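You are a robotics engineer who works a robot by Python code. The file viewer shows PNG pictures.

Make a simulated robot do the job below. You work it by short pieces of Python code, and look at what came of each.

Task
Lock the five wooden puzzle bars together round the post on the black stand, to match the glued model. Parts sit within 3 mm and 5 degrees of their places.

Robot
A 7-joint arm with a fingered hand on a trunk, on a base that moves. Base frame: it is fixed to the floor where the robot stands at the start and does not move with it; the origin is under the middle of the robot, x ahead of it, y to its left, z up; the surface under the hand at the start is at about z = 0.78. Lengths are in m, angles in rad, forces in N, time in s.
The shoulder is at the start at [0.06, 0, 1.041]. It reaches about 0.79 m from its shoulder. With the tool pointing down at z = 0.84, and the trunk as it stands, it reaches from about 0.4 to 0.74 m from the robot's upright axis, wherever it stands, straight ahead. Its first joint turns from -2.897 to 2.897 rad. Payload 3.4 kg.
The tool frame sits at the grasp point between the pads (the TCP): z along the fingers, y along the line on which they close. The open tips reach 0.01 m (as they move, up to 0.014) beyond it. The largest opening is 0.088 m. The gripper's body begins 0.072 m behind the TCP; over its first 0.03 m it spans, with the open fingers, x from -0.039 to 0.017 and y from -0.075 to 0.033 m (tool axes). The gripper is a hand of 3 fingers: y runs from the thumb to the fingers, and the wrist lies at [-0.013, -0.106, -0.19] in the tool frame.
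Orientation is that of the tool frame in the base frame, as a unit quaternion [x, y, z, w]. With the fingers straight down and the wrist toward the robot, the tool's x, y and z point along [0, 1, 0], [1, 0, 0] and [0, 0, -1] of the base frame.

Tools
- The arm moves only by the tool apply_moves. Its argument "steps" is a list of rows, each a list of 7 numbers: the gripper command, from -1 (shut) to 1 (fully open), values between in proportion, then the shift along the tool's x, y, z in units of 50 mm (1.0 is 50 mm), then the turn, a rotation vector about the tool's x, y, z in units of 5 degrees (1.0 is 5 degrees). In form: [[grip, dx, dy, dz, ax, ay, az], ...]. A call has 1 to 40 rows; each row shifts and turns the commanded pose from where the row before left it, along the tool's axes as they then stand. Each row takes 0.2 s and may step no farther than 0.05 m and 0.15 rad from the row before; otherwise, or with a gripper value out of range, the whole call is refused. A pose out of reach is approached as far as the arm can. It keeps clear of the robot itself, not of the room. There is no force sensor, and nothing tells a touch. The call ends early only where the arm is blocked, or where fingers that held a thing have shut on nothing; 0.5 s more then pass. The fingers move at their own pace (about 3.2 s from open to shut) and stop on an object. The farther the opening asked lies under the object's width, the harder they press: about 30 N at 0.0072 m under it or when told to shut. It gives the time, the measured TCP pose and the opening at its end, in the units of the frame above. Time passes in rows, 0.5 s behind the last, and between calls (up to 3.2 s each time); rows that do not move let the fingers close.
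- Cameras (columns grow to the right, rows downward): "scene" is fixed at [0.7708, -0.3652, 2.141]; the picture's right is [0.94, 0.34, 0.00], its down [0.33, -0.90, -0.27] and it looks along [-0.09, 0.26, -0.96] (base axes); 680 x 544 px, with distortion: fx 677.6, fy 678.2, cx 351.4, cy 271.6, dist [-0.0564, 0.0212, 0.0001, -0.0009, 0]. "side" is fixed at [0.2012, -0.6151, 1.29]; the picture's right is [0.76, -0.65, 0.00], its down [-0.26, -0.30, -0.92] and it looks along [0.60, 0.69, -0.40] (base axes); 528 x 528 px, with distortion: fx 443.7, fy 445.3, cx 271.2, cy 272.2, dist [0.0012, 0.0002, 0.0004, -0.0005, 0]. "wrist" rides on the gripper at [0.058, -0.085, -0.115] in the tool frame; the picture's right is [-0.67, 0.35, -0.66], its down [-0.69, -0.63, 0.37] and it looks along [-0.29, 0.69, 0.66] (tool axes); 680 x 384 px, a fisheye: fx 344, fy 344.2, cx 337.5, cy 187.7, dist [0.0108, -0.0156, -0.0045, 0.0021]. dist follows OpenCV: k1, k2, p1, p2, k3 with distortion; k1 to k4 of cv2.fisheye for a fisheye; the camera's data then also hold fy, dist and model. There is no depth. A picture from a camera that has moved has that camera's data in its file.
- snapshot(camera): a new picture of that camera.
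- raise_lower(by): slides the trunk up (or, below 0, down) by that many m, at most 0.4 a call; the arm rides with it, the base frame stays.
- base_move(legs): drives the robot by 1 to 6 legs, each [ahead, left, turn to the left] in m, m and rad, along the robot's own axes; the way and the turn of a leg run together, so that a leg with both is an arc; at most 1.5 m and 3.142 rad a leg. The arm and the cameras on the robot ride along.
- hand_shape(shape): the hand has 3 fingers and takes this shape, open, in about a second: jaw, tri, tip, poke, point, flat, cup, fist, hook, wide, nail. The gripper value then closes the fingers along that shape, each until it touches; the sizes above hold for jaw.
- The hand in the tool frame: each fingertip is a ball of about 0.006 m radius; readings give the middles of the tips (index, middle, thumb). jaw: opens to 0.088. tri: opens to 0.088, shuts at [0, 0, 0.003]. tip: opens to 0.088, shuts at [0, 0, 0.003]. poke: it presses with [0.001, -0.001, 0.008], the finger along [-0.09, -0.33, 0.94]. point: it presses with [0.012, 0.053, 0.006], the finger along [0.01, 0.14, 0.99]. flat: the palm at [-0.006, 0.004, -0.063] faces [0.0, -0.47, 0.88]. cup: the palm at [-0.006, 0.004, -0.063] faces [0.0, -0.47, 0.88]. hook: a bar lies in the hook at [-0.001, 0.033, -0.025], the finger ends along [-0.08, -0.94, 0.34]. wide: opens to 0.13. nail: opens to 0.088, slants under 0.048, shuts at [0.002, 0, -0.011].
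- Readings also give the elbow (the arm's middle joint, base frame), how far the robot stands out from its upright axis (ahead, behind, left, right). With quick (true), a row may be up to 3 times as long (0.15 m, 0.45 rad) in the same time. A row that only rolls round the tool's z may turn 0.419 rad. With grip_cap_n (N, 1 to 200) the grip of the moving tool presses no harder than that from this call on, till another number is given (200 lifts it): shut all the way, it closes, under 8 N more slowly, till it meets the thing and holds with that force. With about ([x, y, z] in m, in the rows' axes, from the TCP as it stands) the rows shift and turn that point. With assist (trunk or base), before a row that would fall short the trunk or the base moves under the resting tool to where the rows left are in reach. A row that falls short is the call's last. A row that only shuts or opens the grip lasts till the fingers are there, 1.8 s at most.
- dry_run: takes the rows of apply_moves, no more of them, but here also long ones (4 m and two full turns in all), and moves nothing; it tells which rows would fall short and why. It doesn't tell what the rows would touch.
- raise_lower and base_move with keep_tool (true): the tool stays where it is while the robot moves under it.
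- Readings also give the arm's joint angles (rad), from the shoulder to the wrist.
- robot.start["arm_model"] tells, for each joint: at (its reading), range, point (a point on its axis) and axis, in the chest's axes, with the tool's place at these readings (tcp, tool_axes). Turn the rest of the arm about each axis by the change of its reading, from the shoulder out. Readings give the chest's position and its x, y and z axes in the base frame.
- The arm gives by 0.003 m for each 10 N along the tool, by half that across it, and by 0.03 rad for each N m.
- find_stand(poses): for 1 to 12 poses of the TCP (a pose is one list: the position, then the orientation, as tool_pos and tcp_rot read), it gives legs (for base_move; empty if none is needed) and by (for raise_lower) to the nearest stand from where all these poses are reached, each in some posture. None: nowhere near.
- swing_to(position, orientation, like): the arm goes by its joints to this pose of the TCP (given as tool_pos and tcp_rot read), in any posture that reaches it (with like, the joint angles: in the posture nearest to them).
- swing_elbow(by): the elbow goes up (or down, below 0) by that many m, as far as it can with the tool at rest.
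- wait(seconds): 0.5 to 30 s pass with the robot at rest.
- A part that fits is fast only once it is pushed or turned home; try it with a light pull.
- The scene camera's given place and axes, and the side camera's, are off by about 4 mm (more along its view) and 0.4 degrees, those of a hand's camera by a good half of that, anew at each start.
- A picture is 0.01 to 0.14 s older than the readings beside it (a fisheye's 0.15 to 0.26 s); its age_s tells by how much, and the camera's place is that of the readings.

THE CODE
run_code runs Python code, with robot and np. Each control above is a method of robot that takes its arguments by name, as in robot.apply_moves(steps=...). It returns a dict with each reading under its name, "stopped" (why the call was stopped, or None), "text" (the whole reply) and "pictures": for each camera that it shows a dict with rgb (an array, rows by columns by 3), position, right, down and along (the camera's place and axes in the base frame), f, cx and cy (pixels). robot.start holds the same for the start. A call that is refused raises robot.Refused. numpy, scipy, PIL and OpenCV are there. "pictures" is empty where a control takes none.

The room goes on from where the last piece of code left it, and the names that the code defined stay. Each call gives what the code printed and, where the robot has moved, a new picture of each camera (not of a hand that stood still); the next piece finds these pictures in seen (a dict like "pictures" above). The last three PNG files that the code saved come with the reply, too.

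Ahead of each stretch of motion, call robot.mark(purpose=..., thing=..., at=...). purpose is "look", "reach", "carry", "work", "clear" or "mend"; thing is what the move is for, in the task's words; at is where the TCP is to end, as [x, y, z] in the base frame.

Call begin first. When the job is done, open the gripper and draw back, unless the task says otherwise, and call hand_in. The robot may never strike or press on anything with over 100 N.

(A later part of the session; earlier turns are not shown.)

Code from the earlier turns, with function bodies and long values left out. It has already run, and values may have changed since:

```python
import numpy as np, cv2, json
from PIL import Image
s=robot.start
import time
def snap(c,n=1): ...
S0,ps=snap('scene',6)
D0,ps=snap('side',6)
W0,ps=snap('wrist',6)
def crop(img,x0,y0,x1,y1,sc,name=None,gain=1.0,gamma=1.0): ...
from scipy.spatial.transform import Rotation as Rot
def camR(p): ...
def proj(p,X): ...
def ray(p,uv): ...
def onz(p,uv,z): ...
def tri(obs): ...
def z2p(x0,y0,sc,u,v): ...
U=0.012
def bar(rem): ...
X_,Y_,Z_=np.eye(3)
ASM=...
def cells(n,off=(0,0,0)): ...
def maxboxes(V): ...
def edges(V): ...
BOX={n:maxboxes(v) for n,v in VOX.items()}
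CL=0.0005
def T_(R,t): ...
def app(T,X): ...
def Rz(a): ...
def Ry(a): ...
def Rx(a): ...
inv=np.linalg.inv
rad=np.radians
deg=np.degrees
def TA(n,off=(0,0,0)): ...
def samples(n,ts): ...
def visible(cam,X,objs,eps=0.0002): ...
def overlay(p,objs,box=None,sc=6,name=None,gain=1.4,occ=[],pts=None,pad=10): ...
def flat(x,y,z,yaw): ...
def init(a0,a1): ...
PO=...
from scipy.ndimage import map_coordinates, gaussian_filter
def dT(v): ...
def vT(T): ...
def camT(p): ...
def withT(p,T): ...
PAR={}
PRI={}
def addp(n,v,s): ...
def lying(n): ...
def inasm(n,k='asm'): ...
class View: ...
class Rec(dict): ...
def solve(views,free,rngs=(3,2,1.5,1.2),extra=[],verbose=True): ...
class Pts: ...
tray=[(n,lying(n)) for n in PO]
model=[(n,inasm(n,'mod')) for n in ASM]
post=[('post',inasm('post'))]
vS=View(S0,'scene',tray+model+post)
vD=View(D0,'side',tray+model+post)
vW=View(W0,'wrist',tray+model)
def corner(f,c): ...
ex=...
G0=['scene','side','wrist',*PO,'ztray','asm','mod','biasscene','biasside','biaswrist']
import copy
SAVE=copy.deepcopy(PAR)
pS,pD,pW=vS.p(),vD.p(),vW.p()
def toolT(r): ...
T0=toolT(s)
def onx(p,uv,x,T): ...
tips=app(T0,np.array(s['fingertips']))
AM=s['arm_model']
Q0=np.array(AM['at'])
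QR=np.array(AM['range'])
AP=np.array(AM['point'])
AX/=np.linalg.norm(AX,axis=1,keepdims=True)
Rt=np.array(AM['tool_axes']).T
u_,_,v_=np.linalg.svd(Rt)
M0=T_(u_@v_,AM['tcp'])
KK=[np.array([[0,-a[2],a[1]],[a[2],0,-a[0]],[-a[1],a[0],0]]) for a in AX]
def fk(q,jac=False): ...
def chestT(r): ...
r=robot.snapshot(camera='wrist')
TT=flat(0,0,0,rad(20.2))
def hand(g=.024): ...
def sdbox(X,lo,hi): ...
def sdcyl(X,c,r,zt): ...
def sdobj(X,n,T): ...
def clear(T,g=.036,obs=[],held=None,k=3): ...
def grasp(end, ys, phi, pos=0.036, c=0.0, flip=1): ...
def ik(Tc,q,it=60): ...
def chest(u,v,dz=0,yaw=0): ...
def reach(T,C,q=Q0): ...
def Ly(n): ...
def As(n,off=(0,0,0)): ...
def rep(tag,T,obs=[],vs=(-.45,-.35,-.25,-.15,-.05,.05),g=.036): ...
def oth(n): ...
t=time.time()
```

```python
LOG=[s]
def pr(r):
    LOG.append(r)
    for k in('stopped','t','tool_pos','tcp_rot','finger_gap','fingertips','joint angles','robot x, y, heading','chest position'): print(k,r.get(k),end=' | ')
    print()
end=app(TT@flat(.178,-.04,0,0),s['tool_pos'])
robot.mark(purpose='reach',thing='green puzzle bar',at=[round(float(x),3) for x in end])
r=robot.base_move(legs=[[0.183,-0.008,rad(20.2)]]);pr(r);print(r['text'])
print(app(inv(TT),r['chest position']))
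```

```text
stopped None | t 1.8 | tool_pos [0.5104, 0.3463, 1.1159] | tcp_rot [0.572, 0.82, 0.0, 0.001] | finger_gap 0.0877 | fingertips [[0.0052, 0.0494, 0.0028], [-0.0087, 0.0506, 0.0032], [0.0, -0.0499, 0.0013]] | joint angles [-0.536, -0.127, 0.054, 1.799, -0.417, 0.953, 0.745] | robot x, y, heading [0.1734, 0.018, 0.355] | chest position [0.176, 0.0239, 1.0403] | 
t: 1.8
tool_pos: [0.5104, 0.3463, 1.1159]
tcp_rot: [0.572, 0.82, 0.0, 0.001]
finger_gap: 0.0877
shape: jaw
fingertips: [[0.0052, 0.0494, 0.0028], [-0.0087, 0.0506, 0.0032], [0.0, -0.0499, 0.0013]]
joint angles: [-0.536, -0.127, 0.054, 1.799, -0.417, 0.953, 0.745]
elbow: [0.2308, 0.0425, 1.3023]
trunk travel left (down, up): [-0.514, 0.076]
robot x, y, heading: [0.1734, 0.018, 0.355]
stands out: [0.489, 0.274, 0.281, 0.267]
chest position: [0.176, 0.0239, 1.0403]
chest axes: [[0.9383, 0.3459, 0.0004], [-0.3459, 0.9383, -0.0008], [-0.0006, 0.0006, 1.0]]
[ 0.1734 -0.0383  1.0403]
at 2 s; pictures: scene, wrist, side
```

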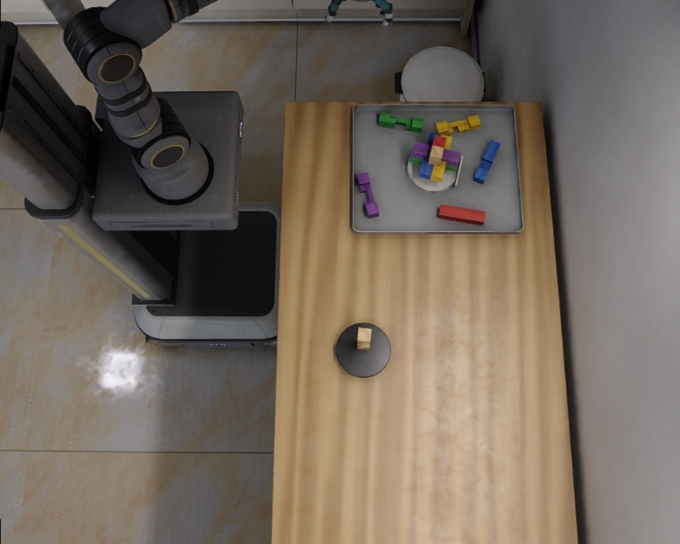

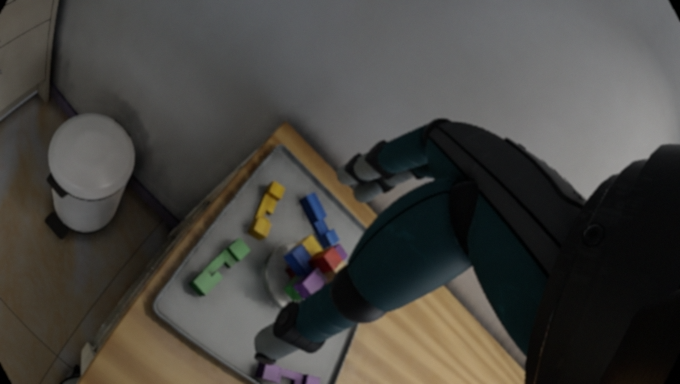

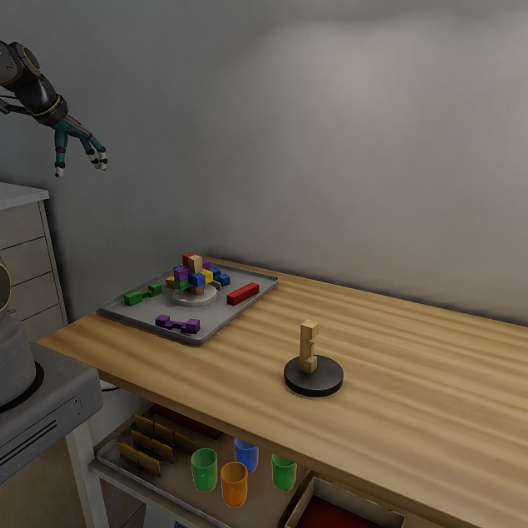

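```python
from scipy.spatial.transform import Slerp
def armspheres(r):
    Tt=toolT(r);g=r['fingertips'][0][1]-r['fingertips'][2][1]-.012
    Pn,Rr=hand(g);keep=np.linalg.norm(Pn-[.058,-.085,-.115],axis=1)>Rr+.03
    X=list(app(Tt,Pn[keep]));R=list(Rr[keep])
    _,_,ps=fk(np.array(r['joint angles']),True);ps=app(chestT(r),ps)
    for a,b in[(0,1),(1,3),(3,5)]:
        X+=list(np.linspace(ps[a],ps[b],12));R+=[.048]*12
    return np.array(X),np.array(R)
def spherevis(cam,X,sph,mg=.001):
    C,R=sph;d=X-cam;L=np.linalg.norm(d,axis=1);d=d/L[:,None];t=np.clip(d@(C-cam).T,0,L[:,None])
    return (np.linalg.norm(cam+d[:,None]*t[...,None]-C[None],axis=-1)>R+mg).all(1)
_visible=visible;CUR=[None]
def visible(cam,X,objs,eps=0.0002):
    v=_visible(cam,X,objs,eps)
    if CUR[0] is not None and v.any(): v[v]&=spherevis(cam,X[v],CUR[0])
    return v
class View2(View):
    sph=None
    def search(s,rng): CUR[0]=s.sph;View.search(s,rng);CUR[0]=None
    def show(s,*a,**k):
        CUR[0]=s.sph
        try: return View.show(s,*a,**k)
        finally: CUR[0]=None
def tealmask(rgb):
    f=gaussian_filter(rgb,(1,1,0));R,G,B=f[...,0],f[...,1],f[...,2]
    m=(R<.55*G)&(B>.95*G)&(B<1.4*G)
    m=cv2.morphologyEx(m.astype(np.uint8),cv2.MORPH_OPEN,np.ones((7,7)));return cv2.dilate(m,np.ones((9,9)))>0
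ST=[]
def station(r,n=4):
    st=dict(r=r,k='n%d'%len(ST),T=toolT(r));addp(st['k'],np.zeros(6),[.0007]*3+[.002]*3)
    st['wrist']=snap('wrist',n)[0];st['side']=snap('side',2)[0];st['scene']=snap('scene',2)[0];st['sph']=armspheres(r);ST.append(st);return st
def mkview(st,cam,objs):
    v=View2(st[cam],cam,objs,noise=st['k'] if cam=='wrist' else None,mask=tealmask(st[cam]['rgb']) if cam=='wrist' else None);v.tool=st['T'];v.sph=st['sph'];return v
st1=station(r);addp('n_start',np.zeros(6),[.0007]*3+[.002]*3);vW.noise='n_start';vW.tool=T0
v1=mkview(st1,'wrist',tray+model)
solve([v1],[st1['k']],rngs=(3,2))
GV=[vS,vD,vW,v1];GF=G0+['n_start',st1['k']]
solve(GV,GF,rngs=(2,1.5,1.2));v1.show('a.png')
print(inv(toolT(r))@camT(st1['wrist']));print(vT(inv(toolT(r))@chestT(r)@fk(r['joint angles'])))
def gv(gap): return float(np.clip(gap/.044-1,-1,1))
def interp(A,B,t): return T_(A[:3,:3]@Rot.from_rotvec(t*Rot.from_matrix(A[:3,:3].T@B[:3,:3]).as_rotvec()).as_matrix(),A[:3,3]*(1-t)+B[:3,3]*t)
def path(W,v=.04,w=.125,blend=.3,acc=.4):
    # W: poses; corners rounded; v may be a list per segment (m per row)
    vs=list(v) if np.iterable(v) else [v]*(len(W)-1);bl=list(blend) if np.iterable(blend) else [blend]*len(W)
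    def ln(A,B,vv): return max(np.linalg.norm(A[:3,3]-B[:3,3])/vv,np.linalg.norm(vT(inv(A)@B)[3:])/w)
    D=[W[0]];V=[]
    for i in range(1,len(W)):
        if i<len(W)-1 and bl[i-1]>0:
            l0,l1=ln(W[i-1],W[i],.04),ln(W[i],W[i+1],.04);m=min(l0,l1)*bl[i-1]
            A=interp(W[i],W[i-1],min(.5,m/l0*(1 if l0<=l1 else 2)));B=interp(W[i],W[i+1],min(.5,m/l1*(1 if l1<=l0 else 2)));S=D[-1]
            for t in np.linspace(0,1,21)[1:]: D.append(interp(S,A,t));V.append(vs[i-1])
            for t in np.linspace(0,1,13)[1:]: D.append(interp(interp(A,W[i],t),interp(W[i],B,t),t));V.append(vs[i-1]*(1-t)+vs[i]*t)
        else:
            S=D[-1]
            for t in np.linspace(0,1,21)[1:]: D.append(interp(S,W[i],t));V.append(vs[i-1])
    c=np.r_[0,np.cumsum([ln(D[i],D[i+1],V[i]) for i in range(len(D)-1)])]
    n=1
    while True:
        sp=np.minimum(1,acc*np.minimum(np.arange(1,n+1),np.arange(n,0,-1)))
        if sp.sum()>=c[-1]: break
        n+=1
    out=[]
    for x in np.cumsum(sp)/sp.sum()*c[-1]:
        i=int(np.clip(np.searchsorted(c,x)-1,0,len(D)-2));out.append(interp(D[i],D[i+1],(x-c[i])/max(c[i+1]-c[i],1e-12)))
    return [W[0]]+out
def rows(Ps,g):
    R=[]
    for i in range(len(Ps)-1):
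        d=vT(inv(Ps[i])@Ps[i+1]);R.append([float(g[min(i,len(g)-1)] if np.iterable(g) else g)]+[float(x) for x in np.r_[d[:3]/.05,d[3:]/rad(5)]])
    return R
def up(T,d): 
    T=T.copy();T[:3,3]+=(d if np.iterable(d) else [0,0,d]);return T
def back(T,d): return T@T_(np.eye(3),[0,0,-d])
def check(Ps,g=.034,obs=[],held=None,dry=True):
    c=[clear(T,g,obs,held,1)[0] for T in Ps];print(len(Ps)-1,'rows; clearance',' '.join(f'{a}{b[:2]}' for a,b in c))
    if dry: print(robot.dry_run(steps=rows(Ps if len(Ps)<=41 else Ps[:-1:2]+Ps[-1:],0))['text'])
Gg=grasp(-1,-1,15,c=.001);Tg=Ly('green')@Gg
TC=toolT(r);Ps=path([TC,up(Tg,.04)]);check(Ps)
```

```text
res [('wrist', 492, 0.32)]
n0 [ 0.0001 -0.0004 -0.0009 -0.0001 -0.002   0.0001] +- [0.0004 0.0004 0.0004 0.0011 0.0012 0.0009]
res [('scene', 829, 0.18), ('side', 684, 0.15), ('wrist', 639, 0.27), ('wrist', 464, 0.29)]
scene [-0.0001  0.0005  0.0051  0.0021 -0.0083 -0.0035] +- [0.003  0.0028 0.0031 0.002  0.0021 0.0026]
side [-0.0002  0.0014  0.0018 -0.0028 -0.0009 -0.0031] +- [0.0026 0.0024 0.0029 0.0017 0.0026 0.0018]
wrist [ 0.0002 -0.0007 -0.001  -0.003  -0.0002  0.0012] +- [0.0016 0.0016 0.0023 0.0024 0.0022 0.0022]
green [0.612  0.351  0.1778] +- [0.0021 0.002  0.0046]
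yellow [0.7314 0.3861 0.563 ] +- [0.0022 0.0022 0.0048]
blue [0.817  0.3249 1.484 ] +- [0.0022 0.0023 0.0055]
purple [ 0.6017  0.1633 -0.9617] +- [0.0021 0.002  0.0048]
red [0.8027 0.1895 0.18  ] +- [0.0022 0.0022 0.0058]
ztray [0.7945] +- [0.0021]
asm [ 0.7057 -0.1506  0.8429  0.2255] +- [0.0021 0.0022 0.0021 0.0169]
mod [0.7117 0.2721 0.8468 3.2356] +- [0.0021 0.002  0.0021 0.0035]
biasscene [0.1311] +- [0.0416]
biasside [0.1107] +- [0.0463]
biaswrist [0.0556] +- [0.0422]
n_start [-0.      0.0002  0.0003  0.0005  0.0009  0.0005] +- [0.0006 0.0006 0.0006 0.0016 0.0016 0.0015]
n0 [ 0.0001 -0.0001 -0.0003  0.     -0.0009  0.0003] +- [0.0006 0.0006 0.0006 0.0016 0.0017 0.0015]
[[-0.6699 -0.6859 -0.284   0.0612]
 [ 0.3497 -0.629   0.6943 -0.0856]
 [-0.6549  0.3658  0.6613 -0.114 ]
 [ 0.      0.      0.      1.    ]]
[ 0.0008  0.0011 -0.0003 -0.      0.001  -0.0006]
16 rows; clearance 270mo 263mo 249mo 231mo 215mo 198mo 180mo 163mo 147mo 132mo 118mo 105mo 93mo 76ri 57ri 43ri 36ri
every row is in reach
fingertips at the last pose, as now bent (base frame): [[0.591, 0.299, 0.838], [0.578, 0.295, 0.834], [0.568, 0.395, 0.838]]
at 2 s; pictures: scene, wrist, side, a.png
```

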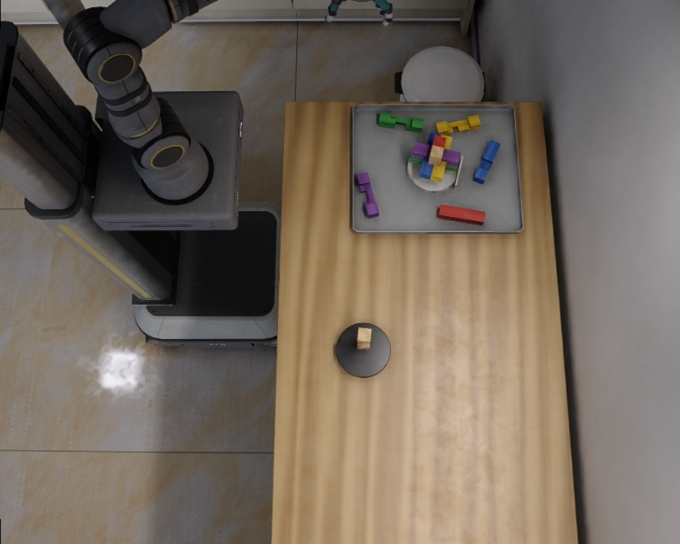

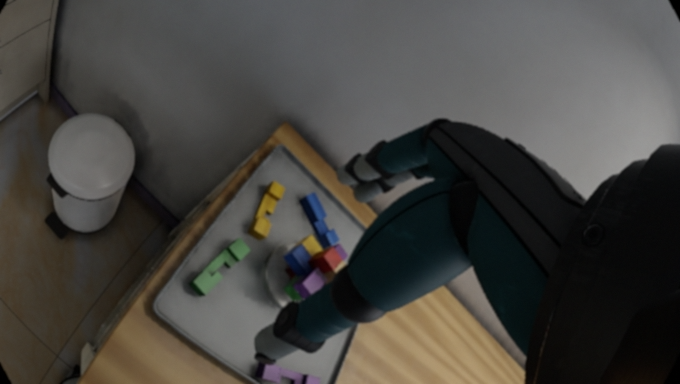

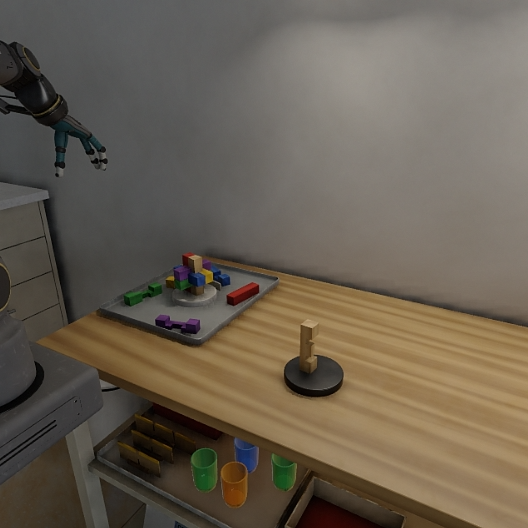

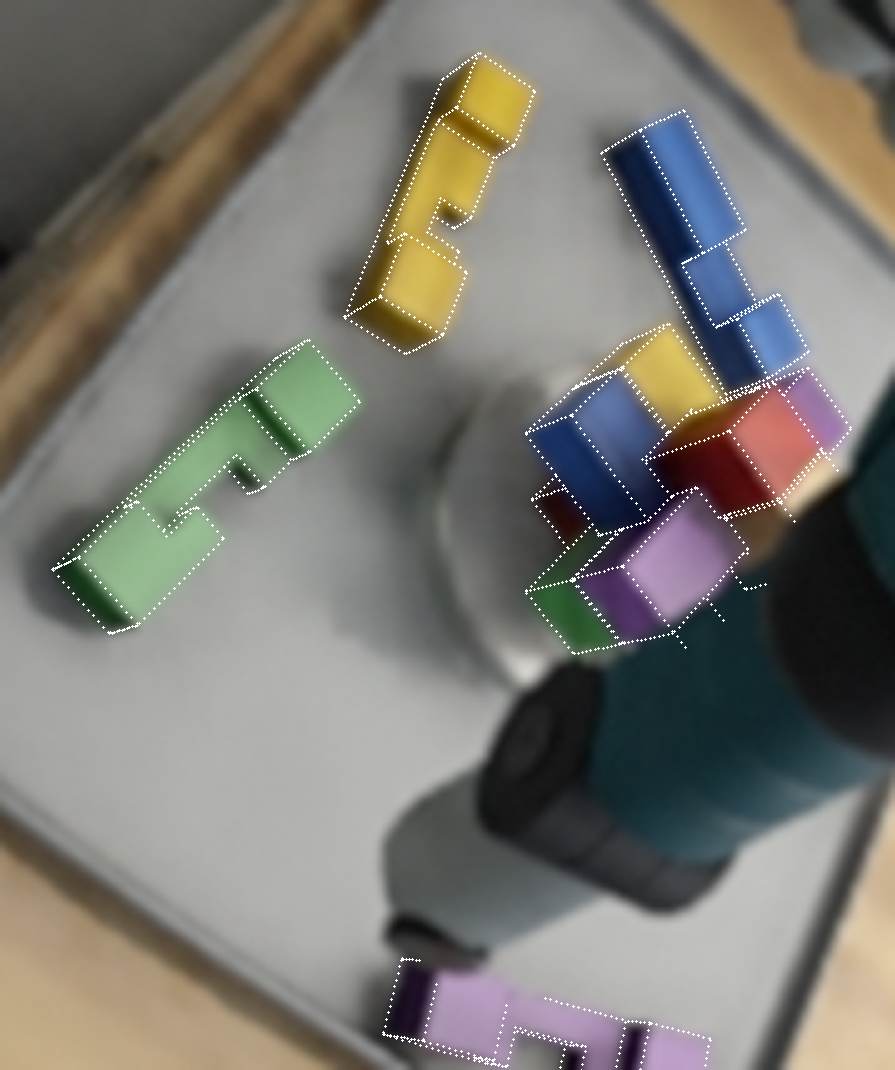

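```python
MNT=interp(inv(T0)@camT(W0),inv(toolT(r))@camT(st1['wrist']),.5);MNT[:3,3]=[.058,-.085,-.115]
def mark(p,thing,T): robot.mark(purpose=p,thing=thing,at=[round(float(x),4) for x in T[:3,3]])
def mm(v): return np.r_[v[:3]*1000,deg(v[3:])].round(2)
def wd(A,B): return mm(np.r_[A[:3,3]-B[:3,3],Rot.from_matrix(A[:3,:3]@B[:3,:3].T).as_rotvec()])
def run(Ps,g,cap=None,extra=[]):
    global TC,r
    R=rows(Ps,g)+extra;kw={} if cap is None else dict(grip_cap_n=cap)
    for i in range(0,len(R),40):
        r=robot.apply_moves(steps=R[i:i+40],**kw)
        if r['stopped']: break
    TC=Ps[-1];pr(r)
    if r['stopped']: print(r['text'])
    print('read-cmd',wd(toolT(r),TC),'cam-cmd',wd(camT(r['pictures']['wrist'])@inv(MNT),TC) if 'wrist' in r['pictures'] else None,'fk-cmd',wd(chestT(r)@fk(r['joint angles']),TC))
    return r
TC=camT(st1['wrist'])@inv(MNT)
mark('reach','green puzzle bar',Tg)
r=run(path([TC,up(Tg,.04)]),gv(.034));print(r['text'])
st2=station(r);print(wd(camT(st2['wrist'])@inv(MNT),TC))
v2=mkview(st2,'wrist',tray+model)
solve([v2],[st2['k']],rngs=(5,3,2))
GV+=[v2];GF+=[st2['k']]
solve(GV,GF,rngs=(2,1.5,1.2));v2.show('a.png',sc=1400)
```

```text
stopped None | t 5.9 | tool_pos [0.5794, 0.3427, 0.8369] | tcp_rot [0.988, 0.088, 0.13, -0.012] | finger_gap 0.034 | fingertips [[0.0055, 0.0234, 0.0028], [-0.0092, 0.0232, 0.0031], [0.0001, -0.0237, 0.0015]] | joint angles [-0.6, 0.824, 0.023, 1.449, -0.651, 1.288, 2.775] | robot x, y, heading [0.1732, 0.0179, 0.355] | chest position [0.1761, 0.0242, 1.0403] | 
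read-cmd [ 2.22 -2.01 -1.84  0.05  0.01  0.  ] cam-cmd None fk-cmd [ 3.14 -2.75 -1.38  0.13  0.04  0.06]
t: 5.9
tool_pos: [0.5794, 0.3427, 0.8369]
tcp_rot: [0.988, 0.088, 0.13, -0.012]
finger_gap: 0.034
shape: jaw
fingertips: [[0.0055, 0.0234, 0.0028], [-0.0092, 0.0232, 0.0031], [0.0001, -0.0237, 0.0015]]
joint angles: [-0.6, 0.824, 0.023, 1.449, -0.651, 1.288, 2.775]
elbow: [0.358, 0.2191, 1.1918]
joints allow a turn about the tool's z of: [1.222, -2.094]
trunk travel left (down, up): [-0.514, 0.076]
robot x, y, heading: [0.1732, 0.0179, 0.355]
stands out: [0.549, 0.274, 0.335, 0.267]
chest position: [0.1761, 0.0242, 1.0403]
chest axes: [[0.9384, 0.3456, 0.0001], [-0.3456, 0.9384, -0.0011], [-0.0005, 0.001, 1.0]]
[ 2.3  -0.53 -0.58  0.17  0.06 -0.05]
res [('wrist', 506, 0.75)]
n1 [-0.0006  0.0007  0.0023  0.0094 -0.0024  0.006 ] +- [0.0001 0.0001 0.0002 0.0011 0.0007 0.0007]
res [('scene', 831, 0.19), ('side', 685, 0.17), ('wrist', 637, 0.28), ('wrist', 467, 0.3), ('wrist', 431, 0.37)]
scene [-0.0005 -0.0002  0.0074  0.0019 -0.0083 -0.0045] +- [0.0026 0.0026 0.0027 0.0019 0.0018 0.0023]
side [-0.0001  0.0003  0.0028 -0.0032 -0.0015 -0.0034] +- [0.0024 0.0023 0.0021 0.0016 0.0023 0.0017]
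wrist [ 0.0001 -0.0006  0.0003 -0.0058  0.0002  0.0023] +- [0.0012 0.001  0.0017 0.0019 0.0016 0.0019]
green [0.6115 0.3501 0.1781] +- [0.0008 0.0007 0.0041]
yellow [0.7301 0.3851 0.5625] +- [0.0008 0.0008 0.0043]
blue [0.8161 0.3242 1.4813] +- [0.0008 0.001  0.0044]
purple [ 0.6015  0.1629 -0.9659] +- [0.0008 0.0007 0.004 ]
red [0.8018 0.1892 0.1804] +- [0.0009 0.0009 0.0057]
ztray [0.7955] +- [0.002]
asm [ 0.7053 -0.1504  0.8441  0.2258] +- [0.0012 0.001  0.002  0.0168]
mod [0.7108 0.2714 0.848  3.2365] +- [0.0007 0.0008 0.002  0.003 ]
biasscene [0.106] +- [0.0407]
biasside [0.0905] +- [0.0455]
biaswrist [-0.0059] +- [0.0363]
n_start [ 0.0001  0.0002 -0.0005 -0.0006  0.0013 -0.0021] +- [0.0006 0.0006 0.0005 0.0015 0.0014 0.0013]
n0 [ 0.0001 -0.0003 -0.001  -0.0004 -0.0014 -0.0018] +- [0.0006 0.0006 0.0005 0.0015 0.0016 0.0014]
n1 [-0.0002  0.0002  0.0015  0.0019 -0.      0.0053] +- [0.0007 0.0007 0.0005 0.0015 0.0015 0.0013]
at 6 s; pictures: scene, wrist, side, a.png
```

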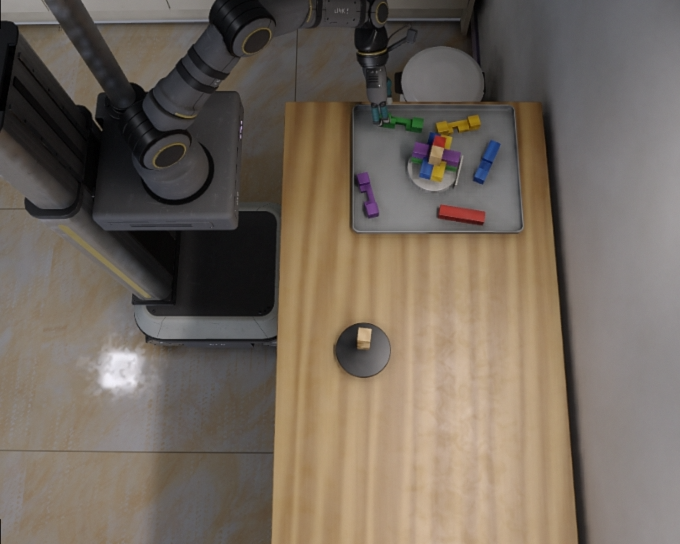

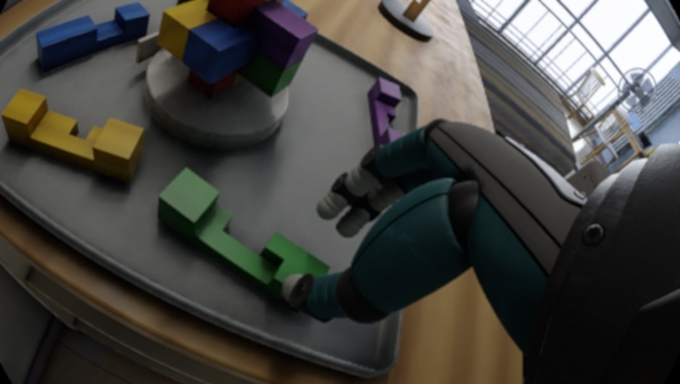

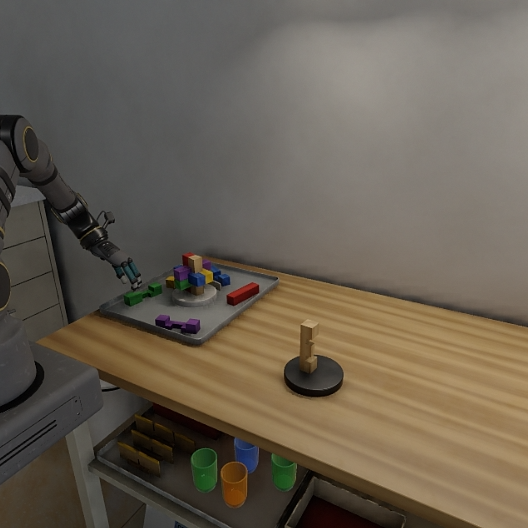

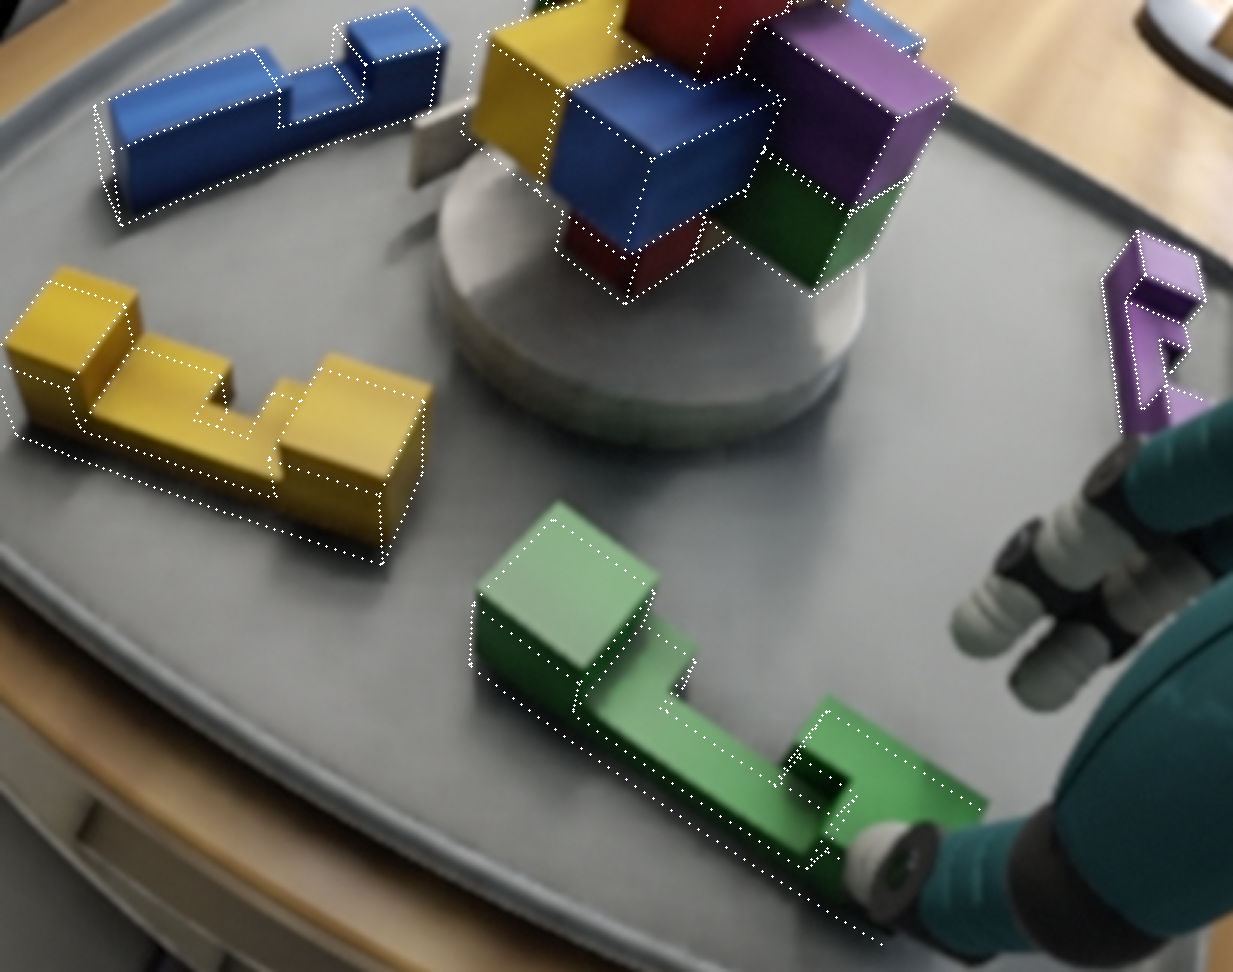

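```python
solve(GV[:-1],GF[:-1],rngs=(2,1.5,1.2),verbose=False)
for k in('n_start','n0','n1'): PRI[k]=(np.zeros(6),np.array([.0015]*3+[.002]*3))
PAR['n1']=np.zeros(6)
solve([v2],['n1'],rngs=(12,10,8,6,4,3,2))
solve(GV,GF,rngs=(3,2,2,1.5,1.2));v2.show('a.png',sc=1400,pts=proj(v2.p(),app(camT(v2.p())@inv(MNT@dT(PAR['wrist'])),r['fingertips'])))
print(r['pictures'].keys())
crop(st2['wrist']['rgb'],270,130,440,330,6,'b.png',1.8,.8)
im1=crop(st2['side']['rgb'],85,225,165,315,8,None,2,0.8);im2=crop(st2['scene']['rgb'],345,50,425,140,8,None,1.5,0.8)
Image.fromarray(np.hstack([im1,im2])).save('c.png')
```

```text
res [('wrist', 869, 0.38)]
n1 [-0.0017 -0.0034  0.0019  0.0016 -0.0004 -0.0014] +- [0.0001 0.0001 0.0001 0.0007 0.0006 0.0005]
res [('scene', 831, 0.19), ('side', 684, 0.16), ('wrist', 639, 0.28), ('wrist', 458, 0.3), ('wrist', 802, 0.29)]
scene [-0.0012  0.0017  0.0065  0.0024 -0.0084 -0.0027] +- [0.0026 0.0026 0.0026 0.0019 0.0017 0.0025]
side [ 0.0001  0.0016  0.0018 -0.0026 -0.0007 -0.0024] +- [0.0025 0.0024 0.0022 0.0016 0.0024 0.0017]
wrist [ 0.0012  0.0007 -0.0008 -0.004  -0.0004  0.0014] +- [0.0013 0.0012 0.0019 0.0019 0.0017 0.002 ]
green [0.6116 0.349  0.182 ] +- [0.0013 0.0012 0.0033]
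yellow [0.7309 0.3836 0.5622] +- [0.0013 0.0013 0.0031]
blue [0.8161 0.3227 1.4846] +- [0.0013 0.0014 0.0042]
purple [ 0.6012  0.1614 -0.964 ] +- [0.0012 0.0012 0.004 ]
red [0.8017 0.1874 0.1785] +- [0.0013 0.0014 0.0058]
ztray [0.7956] +- [0.002]
asm [ 0.7047 -0.152   0.8438  0.2254] +- [0.0015 0.0014 0.0021 0.0168]
mod [0.711  0.27   0.8478 3.2363] +- [0.0012 0.0013 0.002  0.003 ]
biasscene [0.1195] +- [0.0404]
biasside [0.0955] +- [0.0448]
biaswrist [0.0664] +- [0.034]
n_start [-0.0001  0.0007 -0.0002  0.0001  0.0013  0.0008] +- [0.001  0.001  0.001  0.0015 0.0015 0.0013]
n0 [-0.0001 -0.0002 -0.0009 -0.0002 -0.0008  0.0008] +- [0.0011 0.0011 0.0009 0.0015 0.0017 0.0014]
n1 [-0.0005 -0.0006  0.0008  0.0008 -0.0003 -0.0009] +- [0.0013 0.0013 0.0009 0.0015 0.0015 0.0013]
dict_keys([])
at 6 s; pictures: a.png, b.png, c.png
```

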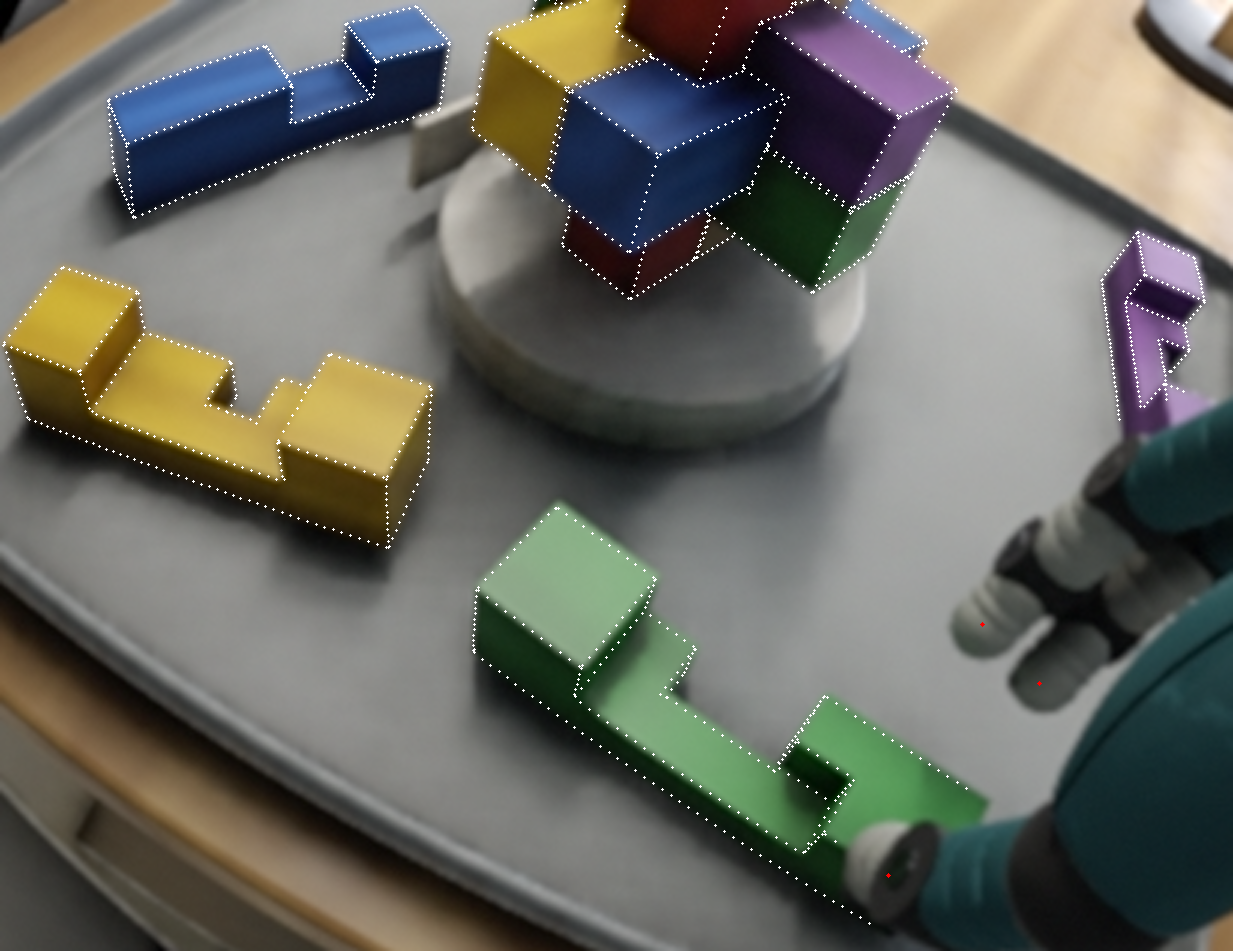

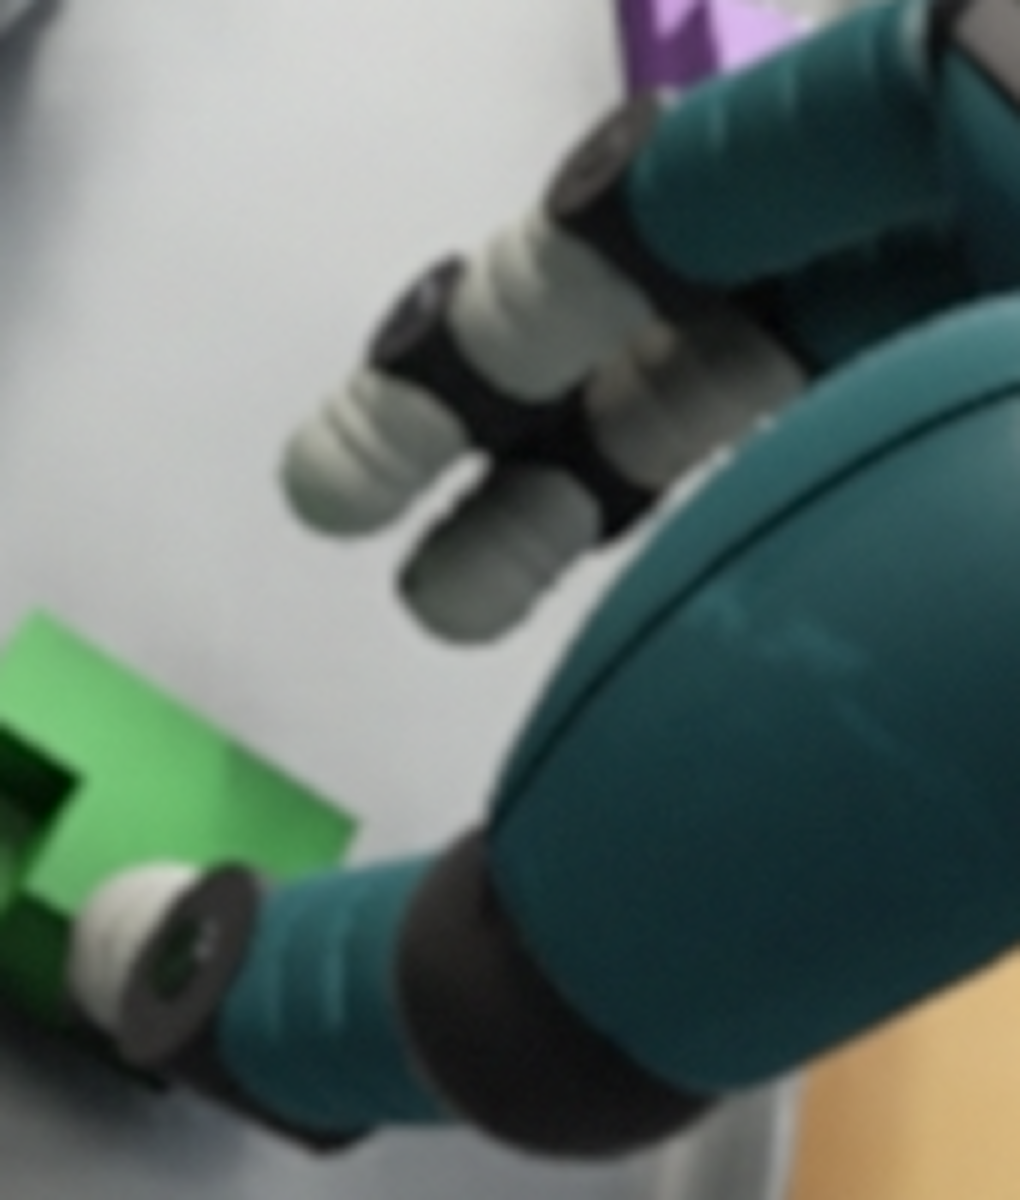

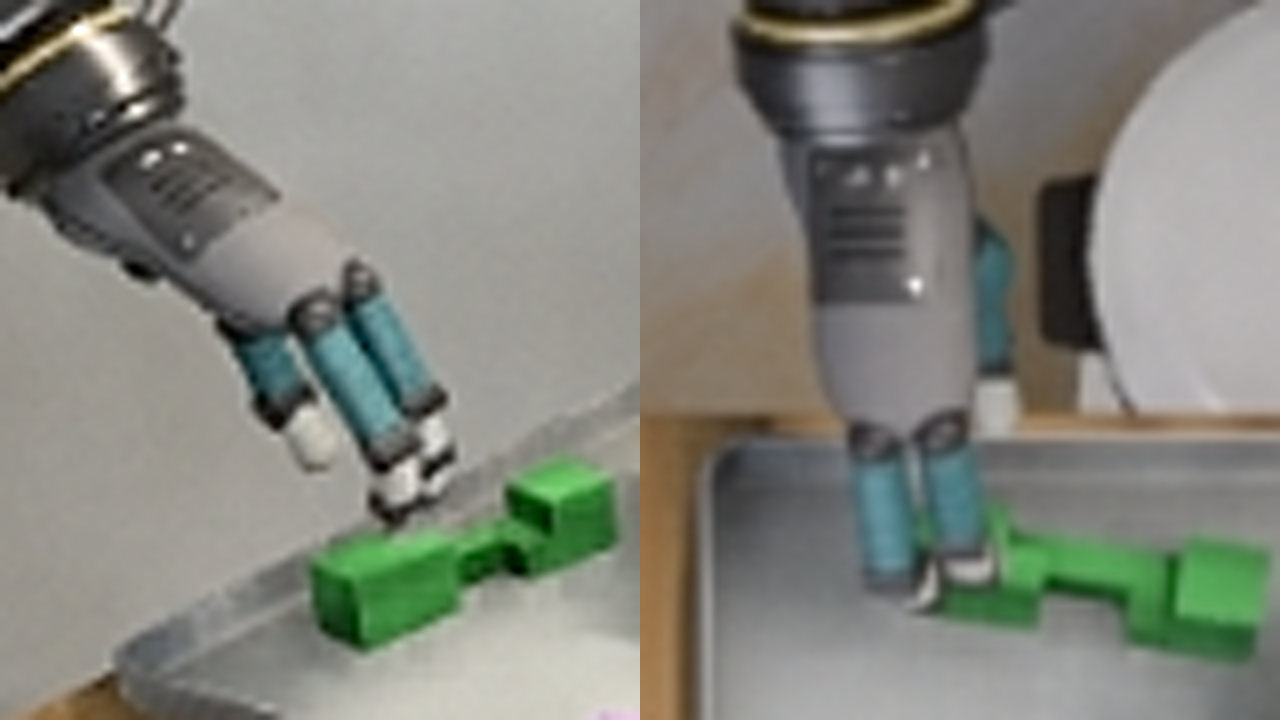

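```python
addp('cl',[.0005]*4,[.001]*4)  # outer sides, ends, notch walls, notch floors
def offs(L,O,P):
    c=P['cl'];o=np.where(np.abs(np.abs(L)-1)<1e-6,c[0],c[3]);o[:,0]=np.where(np.abs(np.abs(L[:,0])-4)<1e-6,c[1],c[2]);return L*P['U'][0]+O*o
def res(s,P):
    p=s.p(P);R=[np.zeros(0)]
    for (n,f),m in zip(s.objs,s.m):
        if m is None: continue
        uv=proj(p,app(f(P),offs(m['L'],m['O'],P)))
        R.append((((uv-m['q'])*m['n']).sum(1)+m['sil']*P['bias'+s.cam][0]))
    return np.concatenate(R)
View.res=res
SAVE=copy.deepcopy(PAR)
for gam in(1,1.5,2.2):
  for fb in (0,1):
    PAR.update(copy.deepcopy(SAVE))
    for v in GV: v.img=gaussian_filter((v.pic['rgb'].astype(np.float32)/80)**gam*80/gam,(.5,.5,0))
    F=[k for k in GF if fb or not k.startswith('bias')]
    for c in('scene','side','wrist'): PAR['bias'+c]=np.zeros(1)
    print('gamma',gam,fb);solve(GV,F+['cl','U'],rngs=(2,1.5,1.2),verbose=['cl','U','biaswrist','ztray'])
PAR.update(copy.deepcopy(SAVE))
for v in GV: v.img=gaussian_filter(v.pic['rgb'].astype(np.float32),(.5,.5,0))
Tt=camT(v2.p())@inv(MNT@dT(PAR['wrist']))
pw=v2.p();pS,pD=vS.p(),vD.p()
for n,o in [('idx dip cap',[(pw,z2p(270,130,6,415,308)),(pD,z2p(85,225,8,452,450))]),('idx pip cap',[(pw,z2p(270,130,6,600,152)),(pD,z2p(85,225,8,442,395))]),
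  ('mid pip',[(pS,z2p(345,50,8,888-640,578)),(pD,z2p(85,225,8,392,450))]),('idx pip',[(pS,z2p(345,50,8,962-640,552)),(pD,z2p(85,225,8,420,402))]),('mid mcp',[(pS,z2p(345,50,8,872-640,442)),(pD,z2p(85,225,8,315,315))]),('idx mcp',[(pS,z2p(345,50,8,938-640,435)),(pD,z2p(85,225,8,355,280))]),
  ('thumb ip cap',[(pw,z2p(270,130,6,185,958)),(pD,z2p(85,225,8,312,390))])]:
    X,e=tri(o);print(n,app(inv(Tt),X),e)
```

```text
gamma 1 0
res [('scene', 831, 0.17), ('side', 686, 0.15), ('wrist', 635, 0.27), ('wrist', 460, 0.27), ('wrist', 785, 0.27)]
ztray [0.7948] +- [0.0021]
cl [0.0002 0.0002 0.0004 0.0003] +- [0.0001 0.0003 0.0001 0.0001]
U [0.012] +- [0.0001]
gamma 1 1
res [('scene', 831, 0.17), ('side', 688, 0.15), ('wrist', 637, 0.25), ('wrist', 464, 0.27), ('wrist', 784, 0.23)]
ztray [0.7945] +- [0.0021]
biaswrist [-0.3292] +- [0.052]
cl [0.0001 0.0002 0.0002 0.0001] +- [0.0001 0.0003 0.0001 0.0001]
U [0.012] +- [0.0001]
gamma 1.5 0
res [('scene', 830, 0.15), ('side', 664, 0.16), ('wrist', 635, 0.18), ('wrist', 441, 0.19), ('wrist', 709, 0.2)]
ztray [0.7952] +- [0.0021]
cl [0.0002 0.0002 0.0003 0.0003] +- [0.0001 0.0003 0.0001 0.0001]
U [0.012] +- [0.0001]
gamma 1.5 1
res [('scene', 831, 0.15), ('side', 665, 0.16), ('wrist', 634, 0.18), ('wrist', 442, 0.18), ('wrist', 708, 0.18)]
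ztray [0.7951] +- [0.0021]
biaswrist [-0.1354] +- [0.0518]
cl [0.0002 0.0002 0.0003 0.0002] +- [0.0001 0.0003 0.0001 0.0001]
U [0.012] +- [0.0001]
gamma 2.2 0
res [('scene', 833, 0.16), ('side', 615, 0.18), ('wrist', 577, 0.2), ('wrist', 395, 0.2), ('wrist', 630, 0.18)]
ztray [0.7956] +- [0.0021]
cl [0.0003 0.0003 0.0003 0.0004] +- [0.0001 0.0003 0.0001 0.0001]
U [0.012] +- [0.0001]
gamma 2.2 1
res [('scene', 830, 0.17), ('side', 614, 0.18), ('wrist', 576, 0.19), ('wrist', 394, 0.19), ('wrist', 630, 0.18)]
ztray [0.7957] +- [0.0021]
biaswrist [0.0625] +- [0.0553]
cl [0.0003 0.0003 0.0003 0.0004] +- [0.0001 0.0003 0.0001 0.0001]
U [0.012] +- [0.0001]
idx dip cap [ 0.0122  0.0328 -0.0072] [array([-1.1, -2.2]), array([-0.5,  0.2])]
idx pip cap [ 0.0137  0.0373 -0.0279] [array([-0.9, -2.1]), array([-0.4,  0.2])]
mid pip [-0.0107  0.0463 -0.0283] [array([0.1, 0.2]), array([-0.2, -0.1])]
idx pip [ 0.0078  0.0381 -0.03  ] [array([-0.2, -0.2]), array([0.3, 0.1])]
mid mcp [-0.0083  0.0299 -0.0691] [array([0., 0.]), array([-0., -0.])]
idx mcp [ 0.0087  0.0274 -0.0696] [array([-0.1, -0.2]), array([0.2, 0.1])]
thumb ip cap [ 0.0073 -0.0288 -0.0131] [array([-2.1, -3.7]), array([-0.7,  0.1])]
at 6 s; pictures: none, as the robot has not moved
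```

```python
CL=.0003;addp('cl',[.0003]*4,[.0002]*4);PAR['U']=np.array([.012])
for c in('scene','side','wrist'): addp('bias'+c,[0.],[.2])
GAM=2.0
def search(s,rng):
    p=s.p();ob=s.O();s.m=[]
    if not hasattr(s,'lin'): s.lin=gaussian_filter((s.pic['rgb'].astype(np.float32)+2)**GAM,(.5,.5,0))
    H,W=s.lin.shape[:2]
    for n,T in ob:
        k=int(np.clip(U/np.linalg.norm(T[:3,3]-p['position'])*p['f']/4,2,5))
        L,D,O,C=samples(n,(np.arange(k)+.5)/k*.8+.1);X=app(T,L*U+O*CL);v=visible(p['position'],X,ob)
        uv=proj(p,X);v&=(uv[:,0]>3)&(uv[:,0]<W-4)&(uv[:,1]>3)&(uv[:,1]<H-4)&((X-p['position'])@p['along']>0.02)
        if s.mask is not None: v[v]&=~s.mask[uv[v,1].round().astype(int),uv[v,0].round().astype(int)]
        L,D,O,C,X,uv=L[v],D[v],O[v],C[v],X[v],uv[v]
        if len(L)==0: s.m.append(None);continue
        t=proj(p,X+D@T[:3,:3].T*1e-4)-uv;t/=np.linalg.norm(t,axis=1,keepdims=True);nr=np.c_[-t[:,1],t[:,0]]
        o=app(inv(T),p['position'])-(L*U+O*CL);front=((-O*o)>0).sum(1);sil=(front==1)&(C==1)
        inn=np.sign(((proj(p,X+O@T[:3,:3].T*1e-4)-uv)*nr).sum(1));nr=nr*-np.where(inn==0,1,inn)[:,None]
        ds=np.arange(-rng-.25,rng+.26,.25)
        def at(d):
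            r=0
            for e in(-.7,0,.7):
                q=uv[:,None]+nr[:,None]*d[None,:,None]+t[:,None]*e
                r=r+np.stack([map_coordinates(s.lin[...,c],[q[...,1],q[...,0]],order=1,mode='nearest') for c in range(3)],-1)/3
            return r
        A,B=at(ds+.6),at(ds-.6);nm=GAM*((A+B).mean(1,keepdims=True)/2+100)**(1-1/GAM)
        g=np.linalg.norm((A-B)/nm,axis=-1)
        pk=(g[:,1:-1]>=g[:,:-2])&(g[:,1:-1]>=g[:,2:])
        sc=g[:,1:-1]*pk*np.exp(-.5*(ds[1:-1]/(rng*.8))**2);i=sc.argmax(1)+1;r=np.arange(len(i))
        a,b,c=g[r,i-1],g[r,i],g[r,i+1];d=ds[i]+.25*np.clip(.5*(a-c)/np.minimum(a-2*b+c,-1e-6),-.5,.5)
        ok=(sc.max(1)>0)&(b>(3 if s.cam=='wrist' else 7));w=np.clip(b/(14 if s.cam=='wrist' else 28),0,1)
        s.m.append(dict(L=L[ok],O=O[ok],n=nr[ok],q=(uv+nr*d[:,None])[ok],w=w[ok],sil=sil[ok]) if ok.any() else None)
View.search=search
solve(GV,GF,rngs=(2,1.5,1.2))
def truetool(st,P=None):
    P=P or PAR
    return st['T']@dT(P[st['k']])@inv(st['T'])@camT(st['wrist'])@inv(MNT)
TC=truetool(st2);print('true-read',wd(TC,st2['T']))
Gg=grasp(-1,-1,15,pos=.0355,c=.0005);Tg=Ly('green')@Gg
Ps=path([TC,up(Tg,.018),Tg],v=.015);check(Ps)
r=run(Ps,gv(.034),cap=15,extra=[[-1,0,0,0,0,0,0]])
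st3=station(r);print(wd(camT(st3['wrist'])@inv(MNT),TC))
```

```text
res [('scene', 830, 0.16), ('side', 670, 0.17), ('wrist', 628, 0.19), ('wrist', 439, 0.18), ('wrist', 820, 0.2)]
scene [-0.0017  0.002   0.0058  0.0024 -0.0077 -0.0035] +- [0.0026 0.0026 0.0026 0.0019 0.0017 0.0025]
side [ 0.0001  0.0011  0.0018 -0.0024 -0.0002 -0.0026] +- [0.0025 0.0024 0.0022 0.0016 0.0024 0.0018]
wrist [ 0.0007  0.0007 -0.0008 -0.0024  0.0007  0.0016] +- [0.0013 0.0012 0.0019 0.0019 0.0017 0.002 ]
green [0.6121 0.3489 0.1809] +- [0.0013 0.0012 0.003 ]
yellow [0.7315 0.3837 0.5631] +- [0.0013 0.0013 0.0031]
blue [0.817  0.3227 1.4862] +- [0.0013 0.0014 0.0042]
purple [ 0.602   0.1616 -0.9635] +- [0.0012 0.0012 0.0039]
red [0.8025 0.1876 0.1819] +- [0.0013 0.0014 0.0056]
ztray [0.7962] +- [0.002]
asm [ 0.7056 -0.1517  0.8442  0.2408] +- [0.0015 0.0014 0.0021 0.0156]
mod [0.7117 0.27   0.8482 3.2378] +- [0.0012 0.0013 0.002  0.0029]
biasscene [0.0347] +- [0.0394]
biasside [0.0295] +- [0.0451]
biaswrist [0.0515] +- [0.0319]
n_start [-0.0001  0.0005 -0.0001 -0.0006  0.0003  0.0012] +- [0.001  0.001  0.0009 0.0015 0.0015 0.0013]
n0 [-0.0001 -0.0002 -0.0009 -0.0002 -0.0023  0.0012] +- [0.0011 0.0011 0.0009 0.0015 0.0016 0.0013]
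n1 [-0.0003 -0.0006  0.0007  0.0009  0.0021 -0.0018] +- [0.0013 0.0013 0.0009 0.0015 0.0014 0.0013]
true-read [-0.15  2.05  0.45  0.17 -0.07  0.06]
5 rows; clearance 35ri 31ri 23ri 14ri 9ri 7ri
every row is in reach
fingertips at the last pose, as now bent (base frame): [[0.587, 0.32, 0.801], [0.574, 0.317, 0.797], [0.574, 0.365, 0.8]]
stopped None | t 8.7 | tool_pos [0.5788, 0.3418, 0.8026] | tcp_rot [0.988, 0.089, 0.129, -0.011] | finger_gap 0.0192 | fingertips [[0.0052, 0.0142, 0.0037], [-0.0086, 0.0165, 0.0032], [-0.0002, -0.0171, 0.0019]] | joint angles [-0.611, 0.906, 0.01, 1.436, -0.658, 1.232, 2.813] | robot x, y, heading [0.1732, 0.0179, 0.355] | chest position [0.1761, 0.0242, 1.0403] | 
read-cmd [ 0.92 -0.79  2.64 -0.09  0.11 -0.08] cam-cmd None fk-cmd [ 1.49 -1.37  2.14 -0.06  0.04  0.02]
[ 1.63 -0.44  1.31  0.03  0.04 -0.11]
at 9 s; pictures: scene, wrist, side
```

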